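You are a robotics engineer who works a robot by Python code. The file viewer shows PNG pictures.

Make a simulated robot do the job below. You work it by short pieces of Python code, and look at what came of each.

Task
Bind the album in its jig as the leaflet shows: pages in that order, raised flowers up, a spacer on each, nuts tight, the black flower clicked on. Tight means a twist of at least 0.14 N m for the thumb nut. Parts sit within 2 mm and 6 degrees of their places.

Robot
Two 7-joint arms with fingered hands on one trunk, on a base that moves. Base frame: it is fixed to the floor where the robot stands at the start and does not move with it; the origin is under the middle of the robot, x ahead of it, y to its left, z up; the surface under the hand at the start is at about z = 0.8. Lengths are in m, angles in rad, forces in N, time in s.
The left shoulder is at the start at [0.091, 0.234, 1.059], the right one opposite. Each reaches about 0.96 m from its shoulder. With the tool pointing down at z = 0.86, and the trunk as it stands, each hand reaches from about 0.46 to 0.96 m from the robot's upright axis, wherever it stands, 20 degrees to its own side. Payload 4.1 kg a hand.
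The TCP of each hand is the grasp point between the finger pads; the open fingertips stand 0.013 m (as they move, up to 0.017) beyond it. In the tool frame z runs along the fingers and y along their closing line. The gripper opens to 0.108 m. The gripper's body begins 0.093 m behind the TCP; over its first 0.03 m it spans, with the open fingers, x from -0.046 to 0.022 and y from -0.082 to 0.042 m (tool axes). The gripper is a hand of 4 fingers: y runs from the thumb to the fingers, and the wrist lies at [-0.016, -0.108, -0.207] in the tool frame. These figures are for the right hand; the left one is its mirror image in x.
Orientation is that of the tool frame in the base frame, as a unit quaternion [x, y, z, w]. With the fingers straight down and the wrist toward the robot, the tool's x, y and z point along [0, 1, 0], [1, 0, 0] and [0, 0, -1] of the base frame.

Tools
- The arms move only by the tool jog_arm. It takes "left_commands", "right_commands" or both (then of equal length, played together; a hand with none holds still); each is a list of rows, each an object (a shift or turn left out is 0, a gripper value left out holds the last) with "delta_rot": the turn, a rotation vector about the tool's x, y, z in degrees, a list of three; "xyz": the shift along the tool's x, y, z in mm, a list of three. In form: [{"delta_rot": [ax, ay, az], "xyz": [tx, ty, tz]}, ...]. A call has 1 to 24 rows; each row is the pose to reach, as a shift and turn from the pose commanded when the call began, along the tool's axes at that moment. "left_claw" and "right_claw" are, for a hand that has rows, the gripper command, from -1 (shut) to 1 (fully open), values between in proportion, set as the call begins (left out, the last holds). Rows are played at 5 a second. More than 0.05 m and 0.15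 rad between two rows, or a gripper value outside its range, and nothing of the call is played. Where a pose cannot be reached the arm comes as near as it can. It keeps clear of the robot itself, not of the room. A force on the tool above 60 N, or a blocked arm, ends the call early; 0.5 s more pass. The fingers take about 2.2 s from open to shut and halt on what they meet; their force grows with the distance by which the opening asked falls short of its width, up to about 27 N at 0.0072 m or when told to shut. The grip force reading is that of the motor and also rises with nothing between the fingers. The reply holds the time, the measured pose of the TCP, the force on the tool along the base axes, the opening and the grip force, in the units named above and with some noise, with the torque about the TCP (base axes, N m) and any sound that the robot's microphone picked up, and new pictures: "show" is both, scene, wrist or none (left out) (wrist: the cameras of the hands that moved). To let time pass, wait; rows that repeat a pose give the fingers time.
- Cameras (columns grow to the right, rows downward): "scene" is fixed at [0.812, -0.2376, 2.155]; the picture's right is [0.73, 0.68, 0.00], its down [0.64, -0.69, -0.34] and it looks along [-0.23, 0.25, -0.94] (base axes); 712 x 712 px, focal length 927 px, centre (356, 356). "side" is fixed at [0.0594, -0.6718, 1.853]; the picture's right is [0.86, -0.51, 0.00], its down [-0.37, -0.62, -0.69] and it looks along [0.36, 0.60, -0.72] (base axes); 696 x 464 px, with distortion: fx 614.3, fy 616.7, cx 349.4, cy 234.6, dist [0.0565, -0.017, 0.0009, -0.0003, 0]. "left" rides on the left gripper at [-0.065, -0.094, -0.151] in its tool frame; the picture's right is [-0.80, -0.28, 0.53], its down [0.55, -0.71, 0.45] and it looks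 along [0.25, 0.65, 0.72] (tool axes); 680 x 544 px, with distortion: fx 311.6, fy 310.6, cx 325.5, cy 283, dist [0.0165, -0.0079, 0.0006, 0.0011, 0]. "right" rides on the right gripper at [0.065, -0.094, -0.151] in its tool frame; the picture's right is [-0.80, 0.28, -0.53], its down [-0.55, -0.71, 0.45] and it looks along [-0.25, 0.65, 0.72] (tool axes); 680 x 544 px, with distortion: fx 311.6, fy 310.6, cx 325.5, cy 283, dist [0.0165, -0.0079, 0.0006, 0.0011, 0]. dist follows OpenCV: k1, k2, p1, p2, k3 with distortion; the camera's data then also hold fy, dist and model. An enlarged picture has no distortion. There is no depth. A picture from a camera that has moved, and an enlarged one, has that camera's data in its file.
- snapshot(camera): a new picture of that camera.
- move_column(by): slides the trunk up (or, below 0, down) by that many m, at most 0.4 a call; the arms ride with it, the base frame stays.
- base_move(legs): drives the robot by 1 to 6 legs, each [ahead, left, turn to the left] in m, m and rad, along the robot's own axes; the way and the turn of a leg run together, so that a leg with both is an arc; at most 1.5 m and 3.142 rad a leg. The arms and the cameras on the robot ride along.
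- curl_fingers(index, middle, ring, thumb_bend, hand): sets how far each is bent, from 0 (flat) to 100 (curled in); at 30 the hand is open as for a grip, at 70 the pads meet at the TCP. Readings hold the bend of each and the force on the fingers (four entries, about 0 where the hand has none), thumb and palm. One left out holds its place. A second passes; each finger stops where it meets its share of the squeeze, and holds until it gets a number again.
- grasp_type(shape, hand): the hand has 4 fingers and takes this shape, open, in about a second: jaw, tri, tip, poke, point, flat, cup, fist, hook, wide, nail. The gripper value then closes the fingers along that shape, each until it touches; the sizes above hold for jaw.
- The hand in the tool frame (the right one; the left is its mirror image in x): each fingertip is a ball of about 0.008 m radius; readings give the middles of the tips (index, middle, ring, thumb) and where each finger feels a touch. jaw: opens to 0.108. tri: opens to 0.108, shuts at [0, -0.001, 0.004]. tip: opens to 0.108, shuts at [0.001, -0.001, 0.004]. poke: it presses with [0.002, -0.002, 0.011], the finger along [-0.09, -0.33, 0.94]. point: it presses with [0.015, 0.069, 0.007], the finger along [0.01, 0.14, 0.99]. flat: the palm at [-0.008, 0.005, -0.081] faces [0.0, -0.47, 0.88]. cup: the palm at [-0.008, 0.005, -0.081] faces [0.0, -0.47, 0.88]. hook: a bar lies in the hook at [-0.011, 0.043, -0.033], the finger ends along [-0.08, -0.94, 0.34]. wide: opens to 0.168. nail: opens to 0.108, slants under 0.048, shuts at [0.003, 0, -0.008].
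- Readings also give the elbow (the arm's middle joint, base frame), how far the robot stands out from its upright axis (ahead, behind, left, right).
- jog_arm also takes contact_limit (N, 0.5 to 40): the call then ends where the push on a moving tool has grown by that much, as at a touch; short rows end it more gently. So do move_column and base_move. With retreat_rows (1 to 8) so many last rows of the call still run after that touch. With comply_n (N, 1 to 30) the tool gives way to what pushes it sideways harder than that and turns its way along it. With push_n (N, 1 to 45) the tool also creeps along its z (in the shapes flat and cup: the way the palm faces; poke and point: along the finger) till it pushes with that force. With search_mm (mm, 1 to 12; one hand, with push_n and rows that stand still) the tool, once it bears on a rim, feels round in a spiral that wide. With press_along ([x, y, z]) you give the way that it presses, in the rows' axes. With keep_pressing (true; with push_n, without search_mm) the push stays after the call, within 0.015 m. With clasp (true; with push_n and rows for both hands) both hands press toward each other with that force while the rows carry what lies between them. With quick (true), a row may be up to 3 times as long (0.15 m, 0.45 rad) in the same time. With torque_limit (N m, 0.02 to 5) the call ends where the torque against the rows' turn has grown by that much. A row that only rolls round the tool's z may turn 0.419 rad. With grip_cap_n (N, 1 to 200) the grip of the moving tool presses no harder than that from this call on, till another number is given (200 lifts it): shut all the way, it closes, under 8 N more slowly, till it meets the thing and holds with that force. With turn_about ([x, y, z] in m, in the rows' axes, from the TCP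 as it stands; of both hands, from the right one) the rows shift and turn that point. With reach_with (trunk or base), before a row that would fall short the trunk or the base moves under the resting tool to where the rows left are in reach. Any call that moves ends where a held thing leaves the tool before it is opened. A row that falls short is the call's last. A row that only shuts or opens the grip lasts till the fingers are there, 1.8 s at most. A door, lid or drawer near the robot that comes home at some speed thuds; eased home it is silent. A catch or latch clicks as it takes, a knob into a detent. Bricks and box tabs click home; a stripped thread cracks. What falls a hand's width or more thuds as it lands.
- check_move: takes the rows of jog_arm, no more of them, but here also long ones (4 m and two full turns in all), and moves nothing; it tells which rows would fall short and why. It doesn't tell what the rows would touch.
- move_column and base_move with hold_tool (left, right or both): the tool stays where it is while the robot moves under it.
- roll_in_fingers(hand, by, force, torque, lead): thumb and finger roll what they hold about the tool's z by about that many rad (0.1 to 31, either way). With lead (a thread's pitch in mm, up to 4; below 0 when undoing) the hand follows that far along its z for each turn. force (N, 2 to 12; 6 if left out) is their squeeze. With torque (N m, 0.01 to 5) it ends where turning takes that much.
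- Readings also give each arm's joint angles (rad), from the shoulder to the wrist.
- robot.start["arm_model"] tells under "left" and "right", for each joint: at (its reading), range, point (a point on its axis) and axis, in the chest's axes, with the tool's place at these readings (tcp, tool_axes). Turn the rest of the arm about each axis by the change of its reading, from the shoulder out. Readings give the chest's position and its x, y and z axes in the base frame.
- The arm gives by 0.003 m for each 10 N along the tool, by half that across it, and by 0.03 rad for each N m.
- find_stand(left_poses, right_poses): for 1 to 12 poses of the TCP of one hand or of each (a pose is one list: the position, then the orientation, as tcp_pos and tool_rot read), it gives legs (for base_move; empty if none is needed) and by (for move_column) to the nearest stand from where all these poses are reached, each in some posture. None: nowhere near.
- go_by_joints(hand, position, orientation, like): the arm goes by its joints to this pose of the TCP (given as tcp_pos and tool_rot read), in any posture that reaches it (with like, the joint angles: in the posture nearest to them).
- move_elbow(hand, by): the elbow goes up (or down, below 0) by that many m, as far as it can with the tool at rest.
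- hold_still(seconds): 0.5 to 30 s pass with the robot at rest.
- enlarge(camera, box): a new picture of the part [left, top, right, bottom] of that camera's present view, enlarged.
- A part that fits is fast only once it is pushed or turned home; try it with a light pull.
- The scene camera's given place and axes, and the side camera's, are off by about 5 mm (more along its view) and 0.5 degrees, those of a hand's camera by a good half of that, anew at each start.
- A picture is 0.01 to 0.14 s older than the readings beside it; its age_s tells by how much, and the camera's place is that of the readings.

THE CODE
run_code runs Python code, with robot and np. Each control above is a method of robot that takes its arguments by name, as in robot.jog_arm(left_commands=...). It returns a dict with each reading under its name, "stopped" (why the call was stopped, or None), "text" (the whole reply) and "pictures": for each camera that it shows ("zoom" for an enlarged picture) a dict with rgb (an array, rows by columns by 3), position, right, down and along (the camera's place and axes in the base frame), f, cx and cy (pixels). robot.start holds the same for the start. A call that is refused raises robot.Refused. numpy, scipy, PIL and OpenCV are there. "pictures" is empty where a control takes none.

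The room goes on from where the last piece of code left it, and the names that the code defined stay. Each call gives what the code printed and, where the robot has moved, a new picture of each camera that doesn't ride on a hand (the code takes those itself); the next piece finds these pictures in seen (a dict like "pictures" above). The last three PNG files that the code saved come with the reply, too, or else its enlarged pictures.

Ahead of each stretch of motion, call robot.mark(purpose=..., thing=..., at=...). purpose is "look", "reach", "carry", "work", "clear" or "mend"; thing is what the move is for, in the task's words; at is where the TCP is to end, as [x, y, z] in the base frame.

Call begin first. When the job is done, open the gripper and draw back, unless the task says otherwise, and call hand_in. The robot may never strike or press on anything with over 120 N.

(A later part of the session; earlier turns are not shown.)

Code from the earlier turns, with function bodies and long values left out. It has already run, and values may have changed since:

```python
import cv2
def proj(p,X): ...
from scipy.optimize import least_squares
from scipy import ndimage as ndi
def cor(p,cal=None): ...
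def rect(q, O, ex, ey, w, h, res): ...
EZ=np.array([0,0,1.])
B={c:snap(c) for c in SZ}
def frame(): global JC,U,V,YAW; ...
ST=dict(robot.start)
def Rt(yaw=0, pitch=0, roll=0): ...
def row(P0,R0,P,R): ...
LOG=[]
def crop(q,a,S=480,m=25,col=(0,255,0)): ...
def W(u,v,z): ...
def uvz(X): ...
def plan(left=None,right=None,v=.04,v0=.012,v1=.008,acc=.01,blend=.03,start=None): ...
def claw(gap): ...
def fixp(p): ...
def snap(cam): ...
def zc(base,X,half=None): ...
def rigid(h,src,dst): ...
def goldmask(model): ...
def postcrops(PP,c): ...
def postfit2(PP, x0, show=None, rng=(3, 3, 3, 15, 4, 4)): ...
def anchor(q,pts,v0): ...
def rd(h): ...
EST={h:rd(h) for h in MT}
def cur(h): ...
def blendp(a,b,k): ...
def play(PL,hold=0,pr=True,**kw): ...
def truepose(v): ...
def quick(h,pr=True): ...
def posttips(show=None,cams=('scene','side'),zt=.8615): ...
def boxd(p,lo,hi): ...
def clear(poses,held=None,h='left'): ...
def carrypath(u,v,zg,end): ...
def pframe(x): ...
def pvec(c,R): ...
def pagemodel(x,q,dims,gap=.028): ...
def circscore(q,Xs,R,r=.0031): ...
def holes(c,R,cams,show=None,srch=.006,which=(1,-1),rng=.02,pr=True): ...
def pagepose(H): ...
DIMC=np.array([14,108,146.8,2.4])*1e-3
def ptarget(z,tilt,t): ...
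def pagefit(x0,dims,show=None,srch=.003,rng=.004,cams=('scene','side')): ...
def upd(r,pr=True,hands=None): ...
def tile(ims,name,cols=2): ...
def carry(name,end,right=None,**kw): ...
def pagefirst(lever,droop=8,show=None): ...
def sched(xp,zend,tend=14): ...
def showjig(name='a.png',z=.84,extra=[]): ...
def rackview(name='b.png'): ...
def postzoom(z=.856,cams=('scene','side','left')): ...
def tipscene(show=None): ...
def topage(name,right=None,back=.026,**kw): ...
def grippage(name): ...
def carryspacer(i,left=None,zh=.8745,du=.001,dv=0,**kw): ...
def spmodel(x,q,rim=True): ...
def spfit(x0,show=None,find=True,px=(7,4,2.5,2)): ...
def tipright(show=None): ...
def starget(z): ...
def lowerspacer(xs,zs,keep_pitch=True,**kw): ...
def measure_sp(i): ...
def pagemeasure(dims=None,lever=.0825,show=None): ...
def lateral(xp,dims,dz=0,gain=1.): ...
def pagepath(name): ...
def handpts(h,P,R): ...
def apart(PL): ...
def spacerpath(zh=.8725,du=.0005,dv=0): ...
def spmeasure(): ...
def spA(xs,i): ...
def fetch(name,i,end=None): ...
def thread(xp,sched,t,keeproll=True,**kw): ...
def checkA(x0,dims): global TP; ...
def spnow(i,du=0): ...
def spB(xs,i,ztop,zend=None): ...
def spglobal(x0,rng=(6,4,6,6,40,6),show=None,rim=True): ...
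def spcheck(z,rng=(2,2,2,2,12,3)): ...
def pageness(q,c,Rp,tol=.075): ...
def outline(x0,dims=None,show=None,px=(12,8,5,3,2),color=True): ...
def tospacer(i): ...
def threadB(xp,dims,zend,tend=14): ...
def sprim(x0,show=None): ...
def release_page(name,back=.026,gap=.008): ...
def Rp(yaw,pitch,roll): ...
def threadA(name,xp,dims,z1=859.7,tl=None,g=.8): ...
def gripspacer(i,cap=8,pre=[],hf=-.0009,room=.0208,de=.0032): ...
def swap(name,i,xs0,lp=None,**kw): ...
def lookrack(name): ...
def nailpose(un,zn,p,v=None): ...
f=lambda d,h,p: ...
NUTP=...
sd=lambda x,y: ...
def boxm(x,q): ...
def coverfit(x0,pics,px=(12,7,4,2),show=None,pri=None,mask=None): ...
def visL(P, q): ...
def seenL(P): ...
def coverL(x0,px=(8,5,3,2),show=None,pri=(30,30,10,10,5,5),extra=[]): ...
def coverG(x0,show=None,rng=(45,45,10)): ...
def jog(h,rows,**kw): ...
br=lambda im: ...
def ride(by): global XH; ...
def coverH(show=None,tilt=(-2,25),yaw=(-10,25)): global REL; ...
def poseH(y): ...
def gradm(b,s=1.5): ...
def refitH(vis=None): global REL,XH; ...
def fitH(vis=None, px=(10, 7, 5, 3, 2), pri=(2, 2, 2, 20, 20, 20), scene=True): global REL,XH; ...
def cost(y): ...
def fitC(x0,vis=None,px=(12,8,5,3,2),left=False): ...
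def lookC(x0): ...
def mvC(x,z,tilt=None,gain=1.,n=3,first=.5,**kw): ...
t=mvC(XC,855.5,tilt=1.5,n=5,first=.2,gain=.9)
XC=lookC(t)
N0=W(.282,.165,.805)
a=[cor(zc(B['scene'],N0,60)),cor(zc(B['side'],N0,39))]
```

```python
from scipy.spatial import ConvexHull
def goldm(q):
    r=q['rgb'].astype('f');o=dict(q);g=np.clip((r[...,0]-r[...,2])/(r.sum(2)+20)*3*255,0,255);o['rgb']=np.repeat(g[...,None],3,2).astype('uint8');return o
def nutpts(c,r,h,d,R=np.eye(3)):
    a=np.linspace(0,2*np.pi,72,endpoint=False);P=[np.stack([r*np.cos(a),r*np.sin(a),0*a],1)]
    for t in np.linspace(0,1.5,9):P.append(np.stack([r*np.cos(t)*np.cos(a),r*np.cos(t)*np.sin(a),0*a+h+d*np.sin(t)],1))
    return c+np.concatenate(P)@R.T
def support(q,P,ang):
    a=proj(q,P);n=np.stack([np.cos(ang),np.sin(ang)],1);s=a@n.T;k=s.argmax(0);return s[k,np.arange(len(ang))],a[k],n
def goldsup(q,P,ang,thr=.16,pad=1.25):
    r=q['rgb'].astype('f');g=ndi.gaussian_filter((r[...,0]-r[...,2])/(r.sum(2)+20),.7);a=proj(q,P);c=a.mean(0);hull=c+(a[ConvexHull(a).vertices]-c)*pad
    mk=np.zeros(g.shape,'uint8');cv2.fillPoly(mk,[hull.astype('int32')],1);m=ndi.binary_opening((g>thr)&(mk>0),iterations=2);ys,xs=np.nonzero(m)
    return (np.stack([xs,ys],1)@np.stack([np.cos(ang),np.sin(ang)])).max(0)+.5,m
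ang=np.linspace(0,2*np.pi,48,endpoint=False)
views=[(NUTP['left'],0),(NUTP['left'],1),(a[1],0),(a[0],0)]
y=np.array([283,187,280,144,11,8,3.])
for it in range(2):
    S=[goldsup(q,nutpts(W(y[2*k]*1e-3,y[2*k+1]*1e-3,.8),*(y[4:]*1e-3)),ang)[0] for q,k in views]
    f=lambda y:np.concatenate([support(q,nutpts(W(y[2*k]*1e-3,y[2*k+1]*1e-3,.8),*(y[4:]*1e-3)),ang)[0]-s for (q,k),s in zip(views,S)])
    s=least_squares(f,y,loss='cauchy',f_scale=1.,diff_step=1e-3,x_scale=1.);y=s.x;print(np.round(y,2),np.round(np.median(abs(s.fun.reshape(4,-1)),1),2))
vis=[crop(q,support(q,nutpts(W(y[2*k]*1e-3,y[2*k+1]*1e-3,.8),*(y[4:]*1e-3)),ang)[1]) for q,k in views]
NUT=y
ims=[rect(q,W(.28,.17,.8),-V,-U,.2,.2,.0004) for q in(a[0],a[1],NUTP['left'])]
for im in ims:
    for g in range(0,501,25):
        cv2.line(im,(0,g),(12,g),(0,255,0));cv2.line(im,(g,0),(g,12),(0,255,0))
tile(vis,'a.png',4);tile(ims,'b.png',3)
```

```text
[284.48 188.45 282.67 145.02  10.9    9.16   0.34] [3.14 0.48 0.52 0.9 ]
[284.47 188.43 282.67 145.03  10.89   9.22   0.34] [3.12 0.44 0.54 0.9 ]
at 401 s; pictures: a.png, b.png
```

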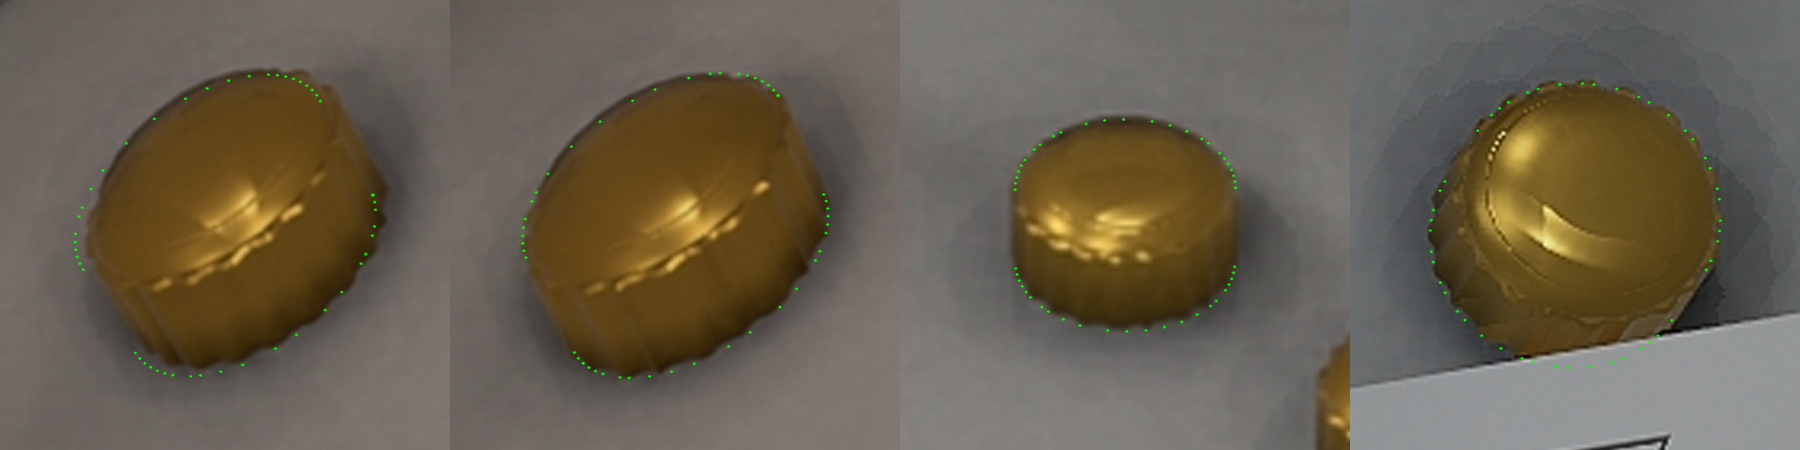

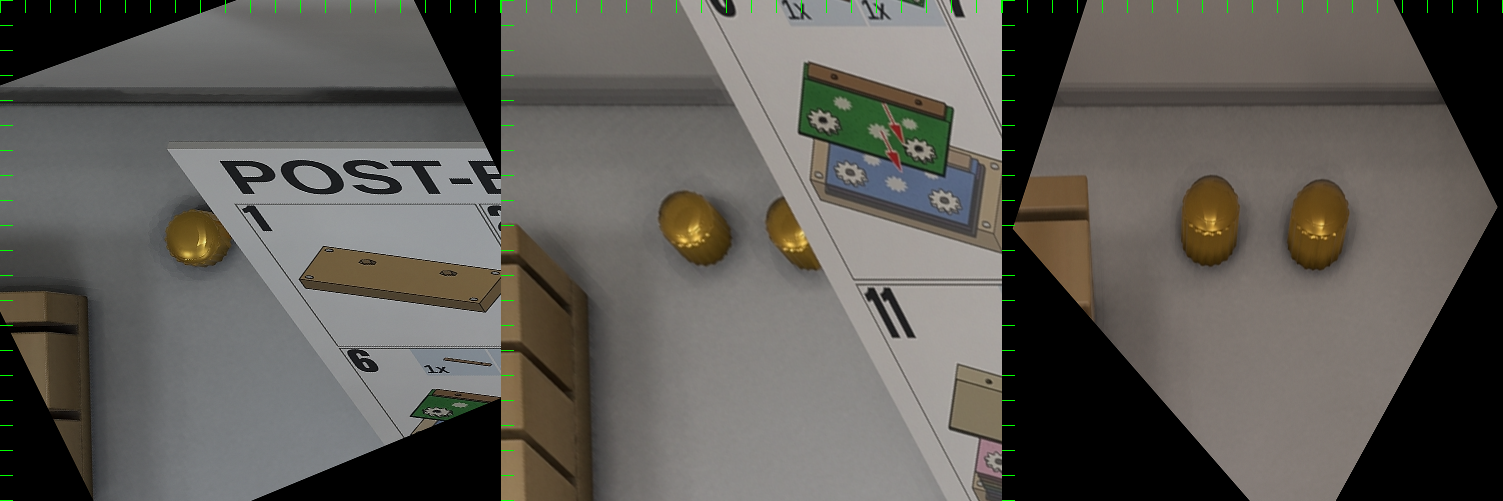

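```python
B['right']=snap('right');B['left']=snap('left')
tile([B['right']['rgb'],B['left']['rgb']],'a.png',2)
for l in LOG:
    for h in('left','right'):
        tt=l.get(h+'_touch')
        if tt and l.get(h+'_shape') in('tip','tri') and l[h+'_finger_gap']>.006:
            print(h[0],l['t'],l[h+'_shape'],l[h+'_finger_gap'],l[h+'_finger forces'][0],np.round(np.array(l[h+'_fingertips'])[[0,3]]*1e3,1).tolist(),[None if x is None else np.round(np.array(x)*1e3,1).tolist() for x in tt])
print(sorted({(l.get('left_shape'),l.get('right_shape')) for l in LOG},key=str))
```

```text
l 60.0 tri 0.014 0.1 [[-10.5, 14.3, 4.4], [-0.4, -15.1, 2.6]] [None, [8.6, 37.1, -4.2], None, None]
r 80.6 tri 0.0251 0.0 [[8.4, 19.5, 3.5], [-1.8, -20.2, 3.9]] [None, [-9.8, 30.8, 4.2], None, None]
r 82.2 tri 0.0154 3.2 [[8.8, 15.1, 3.8], [0.5, -17.7, 3.1]] [[10.5, 9.8, 3.7], [-9.5, 9.0, 4.1], None, [-0.7, -10.9, 3.0]]
r 85.5 tri 0.0154 3.1 [[8.8, 15.1, 3.8], [0.5, -17.7, 3.1]] [[10.2, 9.9, 4.5], [-8.9, 8.6, 3.6], None, [-1.4, -10.7, 3.1]]
r 87.0 tri 0.0154 3.2 [[8.8, 15.1, 3.8], [0.5, -17.7, 3.1]] [[9.5, 10.7, 3.7], [-9.4, 9.0, 3.9], None, [-1.0, -10.9, 2.4]]
r 89.1 tri 0.0153 3.1 [[8.8, 15.1, 3.8], [0.5, -17.7, 3.1]] [[9.5, 9.6, 3.5], [-8.6, 9.6, 4.0], None, [0.1, -12.6, 4.2]]
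r 90.6 tri 0.0233 0.1 [[8.7, 17.7, 4.3], [-1.1, -21.7, 2.7]] [None, None, None, [3.4, -26.2, 12.7]]
r 92.1 tri 0.0224 0.0 [[8.7, 17.7, 4.3], [-1.3, -20.5, 2.9]] [None, None, None, [2.1, -24.0, 13.8]]
r 93.7 tri 0.0225 0.0 [[8.7, 17.7, 4.3], [-1.3, -20.5, 2.9]] [None, None, None, [3.8, -24.4, 12.7]]
r 110.5 tri 0.0167 3.9 [[9.4, 16.1, 4.1], [0.9, -16.1, 3.2]] [[8.7, 9.6, 3.7], [-10.2, 10.2, 4.0], None, [-0.4, -9.8, 2.5]]
r 115.0 tri 0.0164 3.6 [[8.5, 15.2, 4.7], [0.9, -16.1, 3.2]] [[9.6, 9.7, 3.2], [-10.0, 10.6, 4.3], None, [-0.4, -10.1, 3.4]]
r 116.2 tri 0.0168 3.4 [[8.5, 15.2, 4.7], [0.9, -16.1, 3.2]] [[9.1, 11.0, 3.7], [-10.0, 9.7, 3.8], None, [-0.4, -10.3, 2.1]]
r 118.3 tri 0.0168 2.7 [[9.3, 14.4, 4.3], [0.1, -13.8, 1.8]] [[9.0, 10.3, 3.3], [-9.6, 9.7, 2.4], None, [0.1, -9.4, 2.8]]
r 135.8 tri 0.0237 0.4 [[10.7, 18.9, 4.6], [-1.1, -19.9, 2.8]] [[8.0, 21.1, 13.3], None, None, None]
r 138.0 tri 0.025 0.1 [[9.9, 19.3, 4.0], [-1.1, -19.9, 2.8]] [None, [-13.5, 18.0, 13.0], None, None]
r 139.7 tri 0.025 0.0 [[8.6, 19.2, 4.4], [-1.1, -19.9, 2.8]] [None, [-10.9, 18.2, 12.8], None, None]
r 144.5 tri 0.0168 3.5 [[8.5, 13.9, 4.2], [-0.2, -17.0, 3.0]] [[9.4, 9.1, 5.0], [-9.3, 8.9, 5.1], None, [0.7, -10.6, 5.1]]
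r 149.0 tri 0.0103 2.3 [[9.0, 10.0, 4.3], [-0.3, -12.1, 2.3]] [[9.3, 5.7, 6.5], [-9.9, 6.0, 5.5], None, [-5.1, -12.6, 11.9]]
r 150.3 tri 0.0103 2.2 [[9.0, 10.0, 4.3], [-0.3, -12.1, 2.3]] [[8.4, 4.9, 6.3], [-9.1, 6.0, 6.5], None, [-5.5, -12.9, 9.7]]
r 151.4 tri 0.0103 2.2 [[9.0, 10.0, 4.3], [-0.3, -12.1, 2.3]] [[9.1, 5.3, 5.8], [-9.9, 6.4, 6.4], None, [-5.4, -12.8, 11.1]]
r 153.0 tri 0.0098 2.6 [[9.0, 10.0, 4.3], [-0.2, -13.1, 2.8]] [[8.6, 3.7, 5.4], [-9.8, 5.5, 5.7], None, [-5.9, -13.7, 10.7]]
r 153.9 tri 0.0098 2.2 [[9.0, 10.0, 4.3], [-0.2, -13.1, 2.8]] [[8.9, 4.4, 5.9], [-10.2, 4.3, 5.5], None, [-5.3, -13.8, 11.5]]
r 155.6 tri 0.0102 1.9 [[9.0, 10.0, 4.3], [0.4, -12.7, 2.7]] [[8.6, 5.4, 5.4], [-9.8, 6.0, 4.6], None, [-4.9, -13.0, 11.4]]
l 159.2 tri 0.0092 0.1 [[-9.7, 13.0, 3.6], [-0.3, -14.0, 4.0]] [None, [8.9, 38.1, -5.2], None, None]
r 175.3 tri 0.0247 0.0 [[9.3, 20.3, 5.1], [-0.8, -19.8, 3.3]] [None, [-8.6, 31.9, 3.3], None, None]
r 176.6 tri 0.0124 4.4 [[10.3, 13.9, 4.8], [0.2, -17.4, 4.0]] [[10.4, 9.4, 5.7], [-9.8, 9.6, 6.7], None, [-0.8, -12.4, 3.9]]
r 177.6 tri 0.0124 4.7 [[10.3, 13.9, 4.8], [0.2, -17.4, 4.0]] [[10.4, 9.3, 4.8], [-8.8, 9.1, 3.9], None, [-0.2, -10.9, 3.9]]
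r 182.4 tri 0.0128 4.5 [[10.3, 13.9, 4.8], [0.1, -16.7, 3.1]] [[10.5, 8.5, 6.1], [-9.1, 9.2, 5.2], None, [0.1, -11.0, 3.8]]
r 183.7 tri 0.0128 4.5 [[10.3, 13.9, 4.8], [0.1, -16.7, 3.1]] [[9.6, 9.0, 4.6], [-9.1, 8.7, 5.1], None, [0.1, -10.9, 3.9]]
r 185.2 tri 0.0128 4.4 [[10.3, 13.9, 4.8], [0.1, -16.7, 3.1]] [[10.2, 9.4, 4.7], [-9.4, 9.2, 5.0], None, [0.5, -11.1, 4.4]]
r 204.8 tri 0.0165 1.2 [[9.6, 18.3, 4.3], [-0.2, -15.7, 3.4]] [[10.1, 11.0, 4.5], [-9.7, 10.3, 4.2], None, [-0.3, -8.1, 2.7]]
r 209.2 tri 0.0157 3.1 [[9.2, 16.8, 4.0], [-0.2, -15.7, 3.4]] [[9.2, 11.0, 3.9], [-9.1, 10.0, 4.8], None, [0.1, -9.2, 3.3]]
r 210.5 tri 0.0157 3.0 [[9.2, 16.8, 4.0], [-0.2, -15.7, 3.4]] [[7.9, 11.0, 4.3], [-8.3, 9.9, 3.9], None, [0.1, -9.5, 2.8]]
r 211.8 tri 0.0153 3.3 [[9.2, 16.2, 4.6], [-0.2, -15.7, 3.4]] [[8.0, 11.0, 3.6], [-9.1, 10.5, 4.0], None, [-0.1, -9.9, 4.5]]
r 230.4 tri 0.0153 2.8 [[8.6, 15.7, 4.2], [-0.3, -16.8, 3.2]] [[10.0, 10.5, 4.2], [-8.0, 8.6, 4.7], None, [-0.8, -11.3, 2.9]]
r 235.1 tri 0.0149 3.3 [[10.5, 15.0, 4.3], [-0.3, -16.8, 3.2]] [[10.3, 10.1, 4.0], [-9.3, 8.9, 4.5], None, [-0.9, -10.7, 2.7]]
r 236.4 tri 0.015 3.7 [[9.1, 15.1, 4.1], [-0.3, -16.8, 3.2]] [[8.8, 9.5, 3.4], [-9.3, 8.1, 4.8], None, [-1.4, -10.4, 2.6]]
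r 237.7 tri 0.0156 3.5 [[9.1, 15.1, 4.1], [-0.3, -16.8, 3.2]] [[9.7, 9.1, 4.1], [-8.6, 9.8, 4.4], None, [-0.8, -10.9, 3.1]]
r 256.6 tri 0.017 3.4 [[8.8, 14.9, 3.7], [-0.3, -17.2, 2.9]] [[8.9, 9.2, 3.9], [-8.7, 8.8, 4.0], None, [0.2, -10.9, 4.4]]
r 260.6 tri 0.0158 3.4 [[10.7, 15.1, 4.1], [0.2, -15.8, 2.9]] [[8.7, 10.8, 5.1], [-9.8, 10.8, 5.3], None, [-0.7, -9.8, 4.3]]
r 262.5 tri 0.0213 0.0 [[10.4, 20.3, 5.2], [-0.7, -20.3, 2.6]] [None, None, None, [2.9, -23.2, 12.4]]
r 263.4 tri 0.0148 3.8 [[9.3, 14.5, 4.9], [0.1, -17.7, 3.0]] [[9.3, 8.7, 5.0], [-9.8, 10.5, 3.7], None, [0.3, -12.6, 5.2]]
r 264.7 tri 0.0127 4.5 [[9.3, 14.5, 4.9], [0.1, -16.5, 4.3]] [[10.3, 9.0, 4.4], [-9.6, 10.3, 3.6], None, [-0.3, -10.6, 4.3]]
r 269.2 tri 0.0142 4.5 [[9.3, 14.5, 4.9], [-0.6, -16.8, 2.2]] [[8.9, 7.7, 3.7], [-10.1, 9.2, 4.2], None, [-0.2, -10.9, 4.2]]
r 270.5 tri 0.0151 4.5 [[9.3, 14.5, 4.9], [-0.6, -16.8, 2.2]] [[8.8, 8.6, 4.2], [-9.9, 9.1, 4.0], None, [0.2, -11.4, 3.2]]
[('jaw', 'jaw'), ('nail', 'tri'), ('tip', 'jaw'), ('tip', 'tip'), ('tri', 'tip'), ('tri', 'tri')]
at 401 s; pictures: a.png
```

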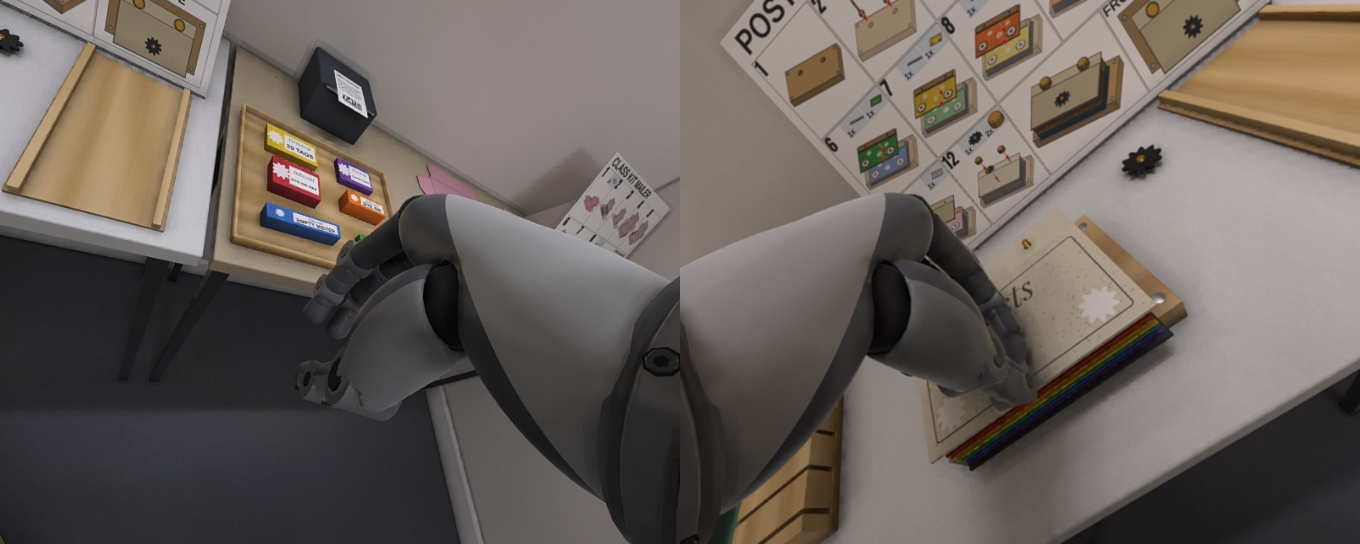

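```python
p=robot.enlarge(camera='right',box=[90,210,240,330])['pictures']['zoom'];p['cam']='right';q=cor(fixp(p))
im=q['rgb'].astype('f');im=np.clip((im/im.max())**.5*300,0,255).astype('uint8')
for uu,col in((.34,(255,0,0)),(.38,(0,255,0)),(.42,(0,120,255))):
    for vv in np.arange(-.6,.4,.03):
        X=W(uu,vv,0.);a_=proj(q,X);cv2.circle(im,(int(a_[0]),int(a_[1])),2,col,-1)
b=cor(B['right']);im2=b['rgb'].copy()
for uu,col in((.34,(255,0,0)),(.38,(0,255,0)),(.42,(0,120,255))):
    for vv in np.arange(-2.5,.4,.05):
        X=W(uu,vv,0.);a_=proj(b,X);cv2.circle(im2,(int(a_[0]),int(a_[1])),1,col,-1)
tile([im,im2],'a.png',2)
# the left hand's own outline, nail shape, from the fixed cameras
Pt,Rr=rd('left')
ims=[]
for cam,h in(('scene',80),('side',50)):
    q=cor(zc(B[cam],Pt+.04*EZ,h));im=q['rgb'].copy()
    for yy in(-.06,-.04,.04,.05,.06,.07):
        for zz in np.arange(0,-.101,-.01):
            a_=proj(q,Pt+Rr@np.array([-.009,yy,zz]));cv2.circle(im,(int(a_[0]),int(a_[1])),1,(0,255,0) if yy!=.05 else (255,0,0),-1)
    ims.append(cv2.resize(im,(int(700*im.shape[1]/im.shape[0]),700)))
tile(ims,'b.png',2)
```

```text
at 401 s; pictures: a.png, b.png
```

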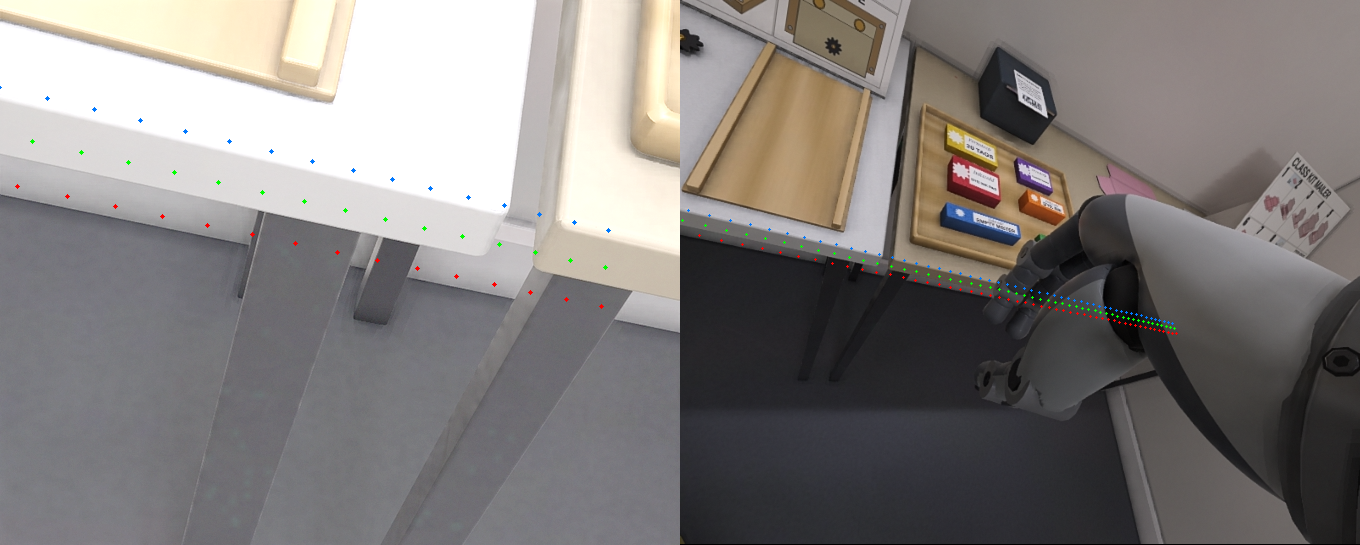

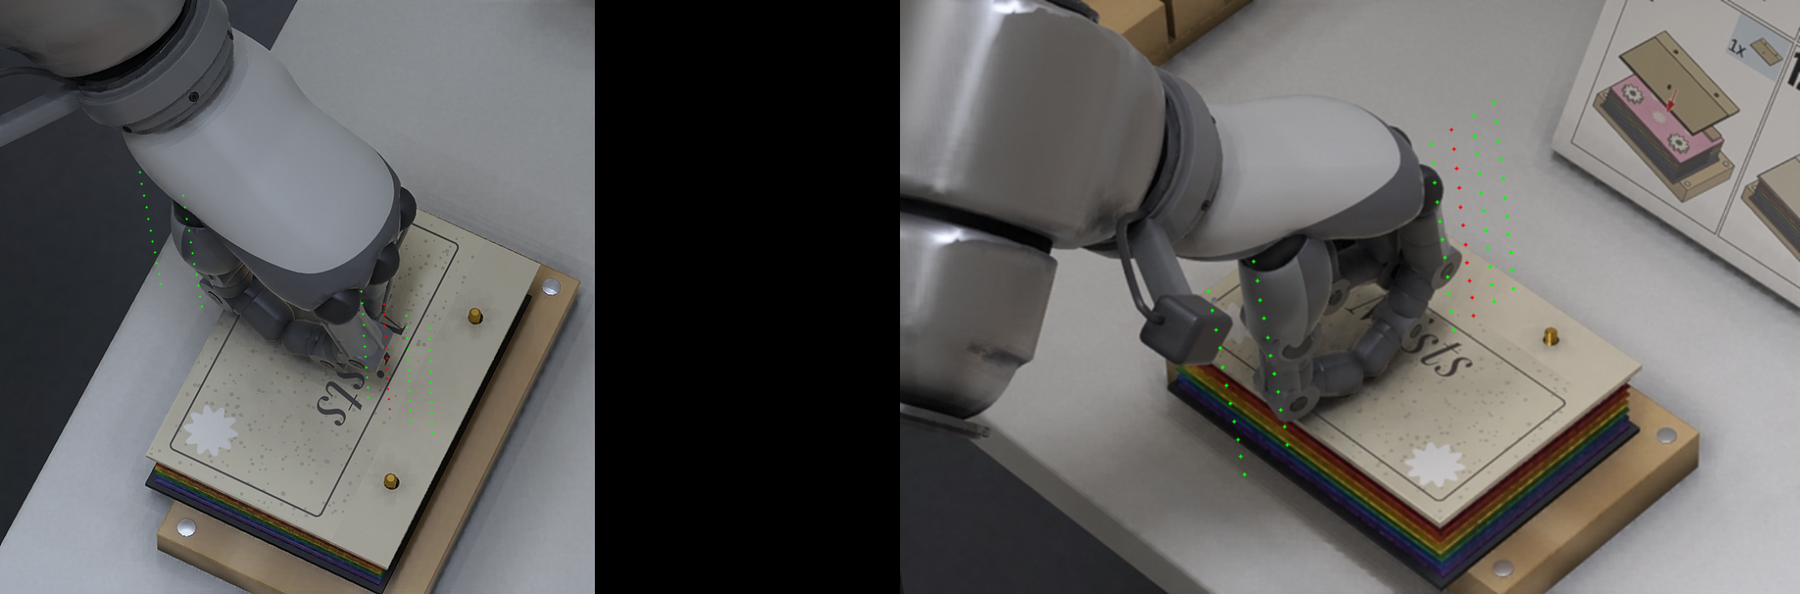

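```python
for dz in(.1,.14,.18,.22,.26,.3):
    out=[]
    for yaw in(-15,):
        wp=[(W(0,.02,.90+dz),Rt(-6)),(W(.15,.17,.89+dz),Rt(yaw)),(W(.2845,.1884,.83+dz),Rt(yaw)),(W(.2845,.1884,.798+dz),Rt(yaw)),(W(.283,.146,.798+dz),Rt(yaw))]
        c=robot.check_move(left_commands=[row(*cur('left'),*p) for p in wp]);print(round(1.343-dz,3),yaw,c['text'][:330].replace('\n',' | '))
print(c.keys())
```

```text
1.243 -15 left hand would fall short: row 4, 5 (row 4: the arm is stretched; short by 0.011 m and 0.0 rad; the last pose is in reach with the trunk moved by -0.05 m; with reach_with the robot looks for a place from which the rows are in reach) | left fingertips at the last pose, as now bent (base frame): [[0.747, 0.391, 0.907], [0.737, 0.40
1.203 -15 every row is in reach | left fingertips at the last pose, as now bent (base frame): [[0.747, 0.391, 0.947], [0.737, 0.403, 1.001], [0.734, 0.421, 1.008], [0.732, 0.392, 0.947]]
1.163 -15 every row is in reach | left fingertips at the last pose, as now bent (base frame): [[0.746, 0.391, 0.987], [0.737, 0.403, 1.041], [0.734, 0.421, 1.048], [0.732, 0.392, 0.987]]
1.123 -15 every row is in reach | left fingertips at the last pose, as now bent (base frame): [[0.746, 0.391, 1.027], [0.737, 0.403, 1.081], [0.734, 0.421, 1.088], [0.732, 0.392, 1.027]]
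1.083 -15 every row is in reach | left fingertips at the last pose, as now bent (base frame): [[0.746, 0.391, 1.067], [0.737, 0.403, 1.121], [0.734, 0.421, 1.128], [0.732, 0.392, 1.067]]
1.043 -15 every row is in reach | left fingertips at the last pose, as now bent (base frame): [[0.746, 0.391, 1.107], [0.737, 0.403, 1.161], [0.733, 0.421, 1.168], [0.732, 0.392, 1.107]]
dict_keys(['stopped', 'text', 'every row is in reach', 'left fingertips at the last pose, as now bent (base frame)', 'pictures'])
at 401 s; pictures: scene, side
```

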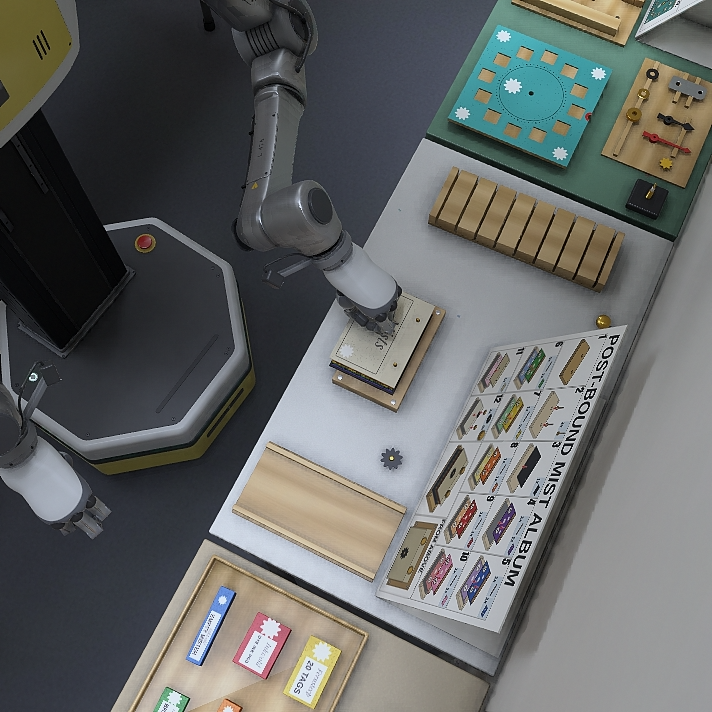

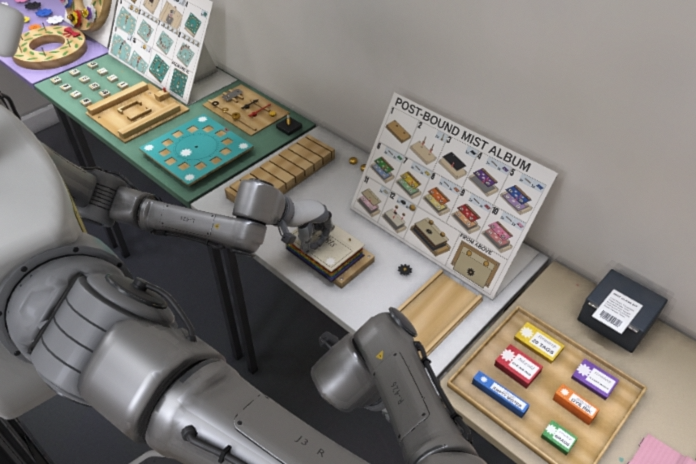

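```python
P0,R0_=cur('left');end=(W(-.02,.02,.897),Rt(-8))
robot.mark(purpose='clear',thing='front cover',at=[float(x) for x in end[0]])
PLr=plan(left=[(P0+.016*EZ,R0_),end],v=.016,v0=.003,v1=.006,acc=.005,blend=.015)
r=play({'left':[(P0,R0_)]*2+PLr['left']},left_claw=claw(.025));print(ST['left_fingertips'])
B['left']=snap('left');XC=lookC(np.array([26.2,.5,855.4,0,0,0]))
Pt,Rr=rd('left');ims=[]
for cam,h in(('scene',60),('side',40)):
    q=cor(zc(B[cam],Pt+.04*EZ+.02*U,h));im=q['rgb'].copy()
    for yy in(.045,.05,.055,.06):
        for zz in np.arange(-.02,-.071,-.005):
            a_=proj(q,Pt+Rr@np.array([-.009,yy,zz]));cv2.circle(im,(int(a_[0]),int(a_[1])),1,(0,255,0) if yy!=.05 else (255,0,0),-1)
    ims.append(cv2.resize(im,(int(700*im.shape[1]/im.shape[0]),700)))
tile(ims,'a.png',2)
```

```text
t 403.6 stopped: None {}
  left [-20.9  20.  896.8] ypr [-8.  -0.  -0.2] F [0.3 0.2 0.4] gap 0.0249 grip 0.0 [0.0, 0.0, 0.1, 0.0, 0.0] q [ 0.44  0.51 -0.86  1.9   0.11 -1.4   1.05]
[[-0.0019, 0.0195, -0.0082], [0.0105, -0.0035, -0.051], [0.0271, -0.0076, -0.0603], [-0.0008, -0.0206, -0.0097]]
  cover [ 26.16   0.55 855.4    0.12   0.54   0.2 ] 0.19
  off [0.16 0.12 0.   0.13 0.   0.2 ]
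at 404 s; pictures: scene, side, b.png, a.png
```

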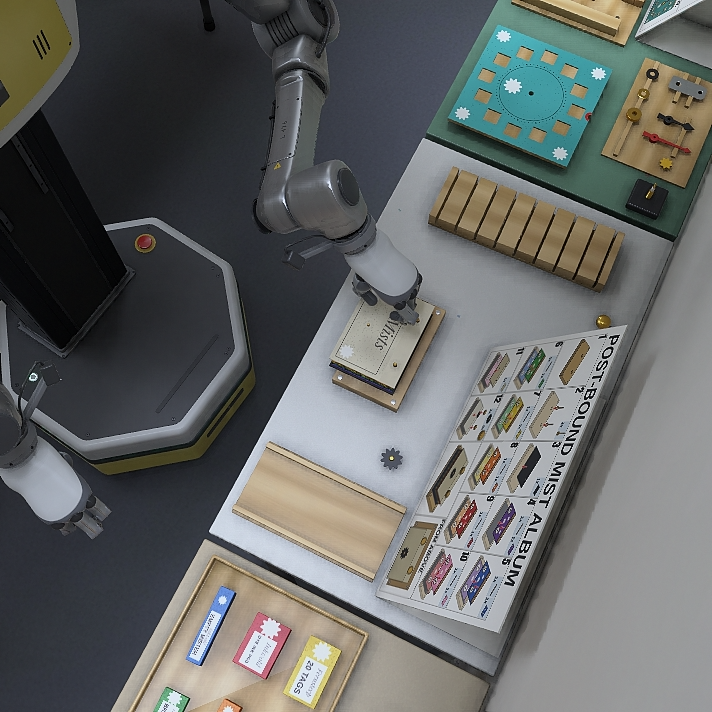

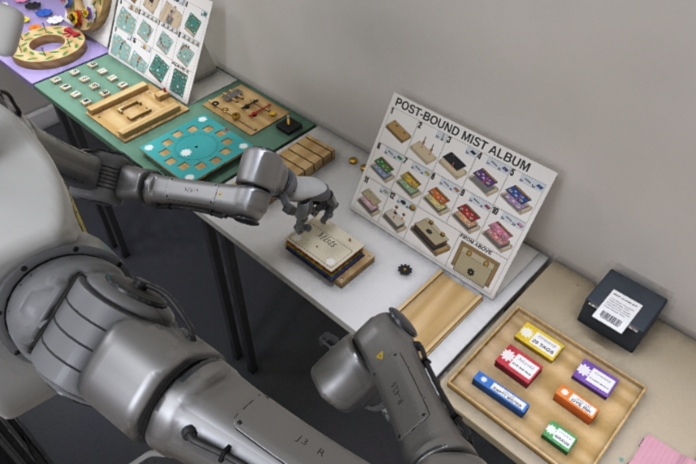

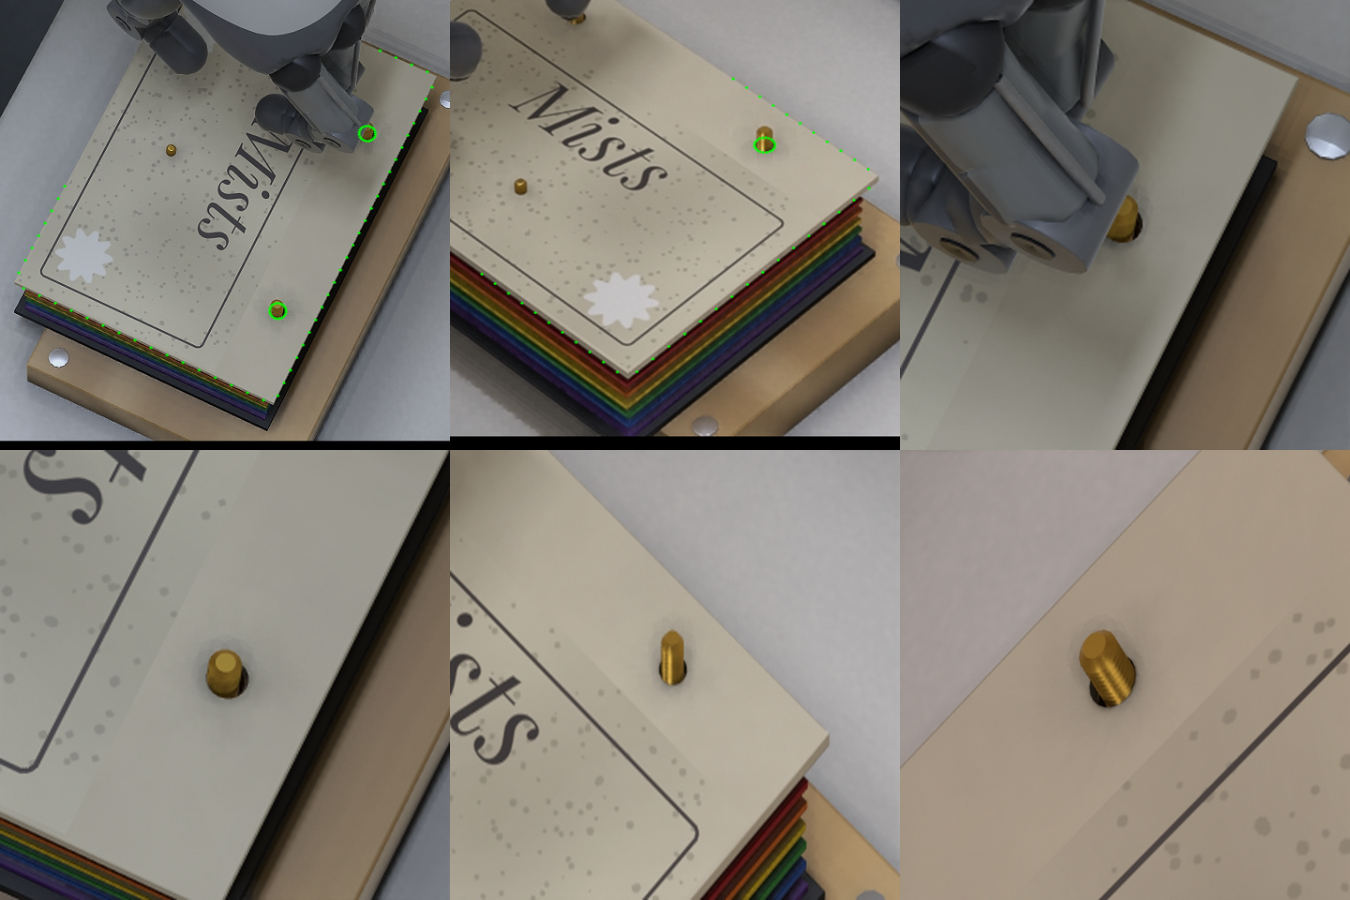

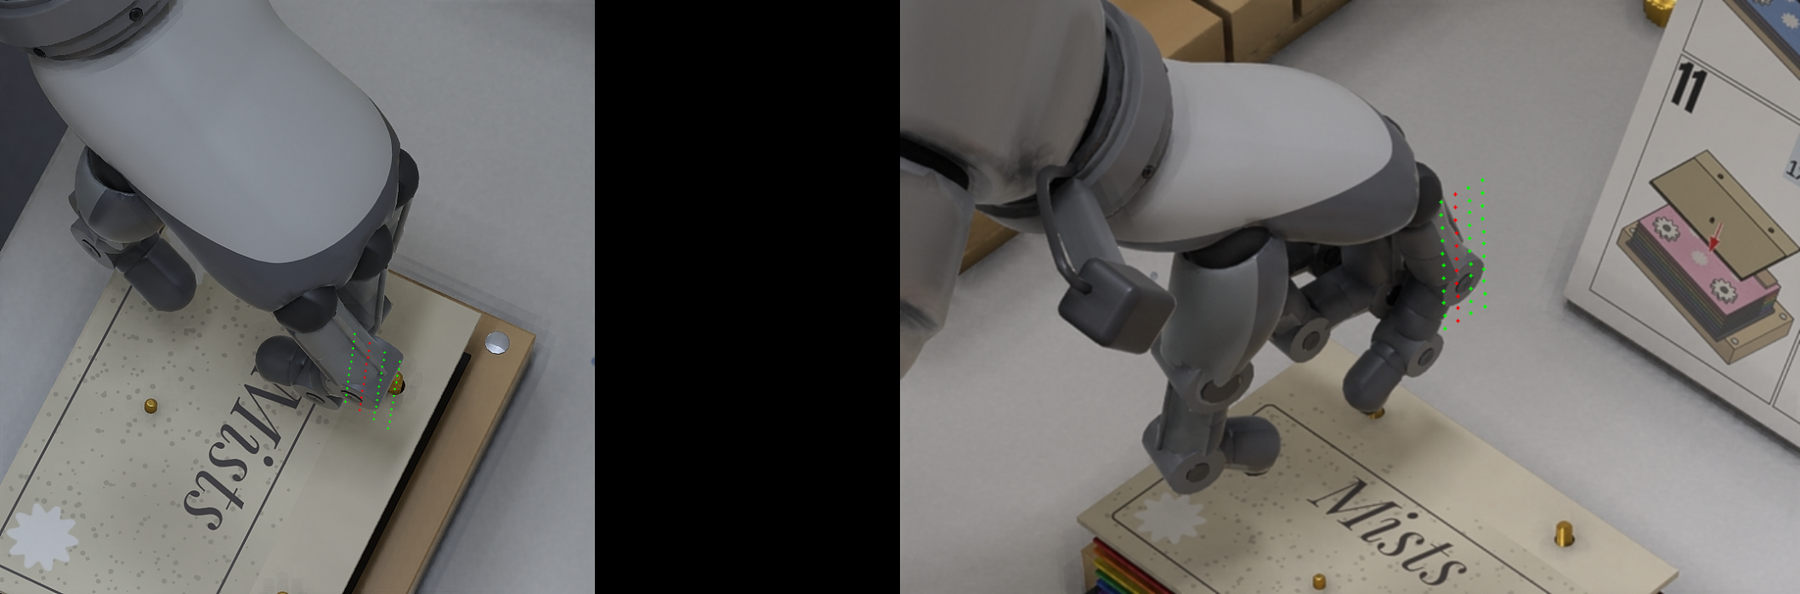

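```python
NA=W(.2845,.1884,.8);YN=-25;PN=3.5
hovA=(NA+np.array([0,0,.034])-.008*U,Rt(YN,PN))
robot.mark(purpose='reach',thing='thumb nut',at=[float(x) for x in NA])
r=upd(robot.move_column(by=-.2,hold_tool='left'));EST['left']=rd('left');EST['right']=rd('right');print(ST['chest position'])
wp=[(W(.12,.15,.895),Rt(-18,2)),(W(.245,.185,.865),Rt(YN,PN)),hovA]
PLn=plan(left=wp,v=.036,v0=.01,v1=.006,acc=.009,blend=.05);print(len(PLn['left']),clear(PLn['left']))
print(robot.check_move(left_commands=[row(*cur('left'),*p) for p in PLn['left']])['text'][:200])
```

```text
t 407.1 stopped: None {}
  left [-21.1  19.8 897.2] ypr [-8.  -0.  -0.2] F [ 0.5 -1.  -0.1] gap 0.0249 grip 0.1 [0.0, 0.0, 0.0, 0.1, 0.0] q [ 0.69  0.53 -0.66  2.19  0.4  -1.88  1.03]
  right [-250.6 -422.1  742. ] ypr [-24.8   0.2  -0.1] F [0.1 0.2 0.2] gap 0.0245 grip 0.1 [0.0, 0.1, 0.0, 0.0, 0.0] q [ 0.64  1.42 -1.14  2.34 -2.7   1.22 -1.48]
[-0.0819, -0.025, 1.1442]
14 {'table': (0.014, 13)}
every row is in reach
left fingertips at the last pose, as now bent (base frame): [[0.743, 0.428, 0.845], [0.719, 0.444, 0.886], [0.717, 0.461, 0.895], [0.703, 0.436, 0.843]]
at 407 s; pictures: scene, side
```

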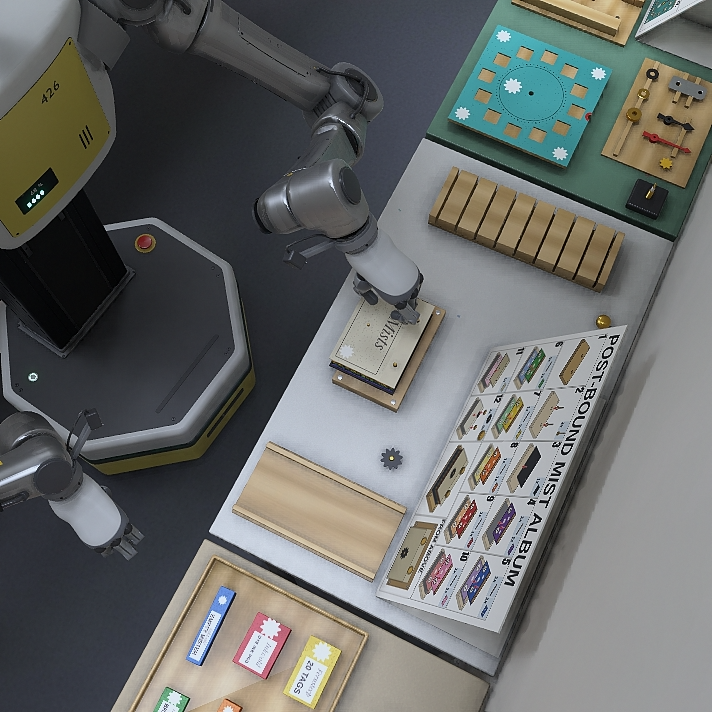

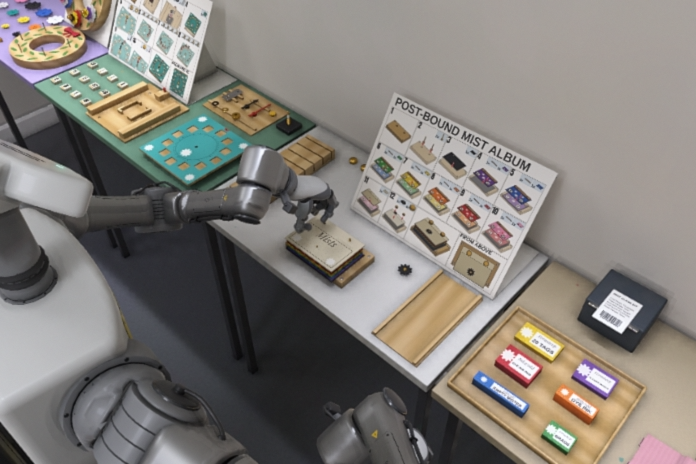

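```python
print('elbow',np.round(uvz(np.array(ST['left_elbow'])),3));assert ST['left_elbow'][2]>.95
r=play(PLn,left_claw=claw(.029));print('elbow',np.round(uvz(np.array(ST['left_elbow'])),3),ST['left_fingertips'])
for c_ in('left','scene','side'):B[c_]=snap(c_)
qa=cor(zc(B['left'],NA+.005*EZ,60));qb=cor(zc(B['left'],W(.283,.146,.805),60))
tile([B['left']['rgb'],crop(qa,support(qa,nutpts(NA,.011,.0095,.001),ang)[1],S=544,m=90),crop(qb,support(qb,nutpts(W(.283,.146,.8),.011,.0095,.001),ang)[1],S=544,m=90)],'a.png',3)
Pt,Rr=rd('left');ims=[]
for cam,h in(('scene',60),('side',40)):
    q=cor(zc(B[cam],Pt+.02*EZ+.01*U,h));im=q['rgb'].copy()
    for zz in(.8,.875):
        for vv in np.arange(.12,.26,.005):
            a_=proj(q,W(.34,vv,zz));cv2.circle(im,(int(a_[0]),int(a_[1])),1,(0,255,0) if zz<.81 else (255,0,0),-1)
    ims.append(cv2.resize(im,(int(700*im.shape[1]/im.shape[0]),700)))
tile(ims,'b.png',2)
```

```text
elbow [-0.237  0.306  0.905]
Traceback (most recent call last):
  File "code195", line 1, in <module>
    print('elbow',np.round(uvz(np.array(ST['left_elbow'])),3));assert ST['left_elbow'][2]>.95
                                                                      ^^^^^^^^^^^^^^^^^^^^^^^
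AssertionError
at 407 s; pictures: none, as the robot has not moved
```

```python
r=play(PLn,left_claw=claw(.029));print('elbow',np.round(uvz(np.array(ST['left_elbow'])),3),ST['left_fingertips'])
for c_ in('left','scene','side'):B[c_]=snap(c_)
qa=cor(zc(B['left'],NA+.005*EZ,60));qb=cor(zc(B['left'],W(.283,.146,.805),60))
tile([B['left']['rgb'],crop(qa,support(qa,nutpts(NA,.011,.0095,.001),ang)[1],S=544,m=90),crop(qb,support(qb,nutpts(W(.283,.146,.8),.011,.0095,.001),ang)[1],S=544,m=90)],'a.png',3)
Pt,Rr=rd('left');ims=[]
for cam,h in(('scene',60),('side',40)):
    q=cor(zc(B[cam],Pt+.02*EZ+.01*U,h));im=q['rgb'].copy()
    for zz in(.8,.875):
        for vv in np.arange(.12,.26,.005):
            a_=proj(q,W(.34,vv,zz));cv2.circle(im,(int(a_[0]),int(a_[1])),1,(0,255,0) if zz<.81 else (255,0,0),-1)
    ims.append(cv2.resize(im,(int(700*im.shape[1]/im.shape[0]),700)))
tile(ims,'b.png',2)
```

```text
t 410.4 stopped: None {}
  left [278.5 187.3 835.9] ypr [-24.8   3.5   0.2] F [-0.5  0.1  0.3] gap 0.0287 grip 0.0 [0.1, 0.0, 0.0, 0.0, 0.0] q [ 0.98  0.61 -0.52  0.95  0.92 -1.   -0.03]
elbow [-0.165  0.304  1.011] [[-0.0014, 0.0224, -0.0086], [0.0105, -0.0035, -0.051], [0.0271, -0.0076, -0.0603], [0.0003, -0.0234, -0.0094]]
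at 410 s; pictures: scene, side, a.png, b.png
```

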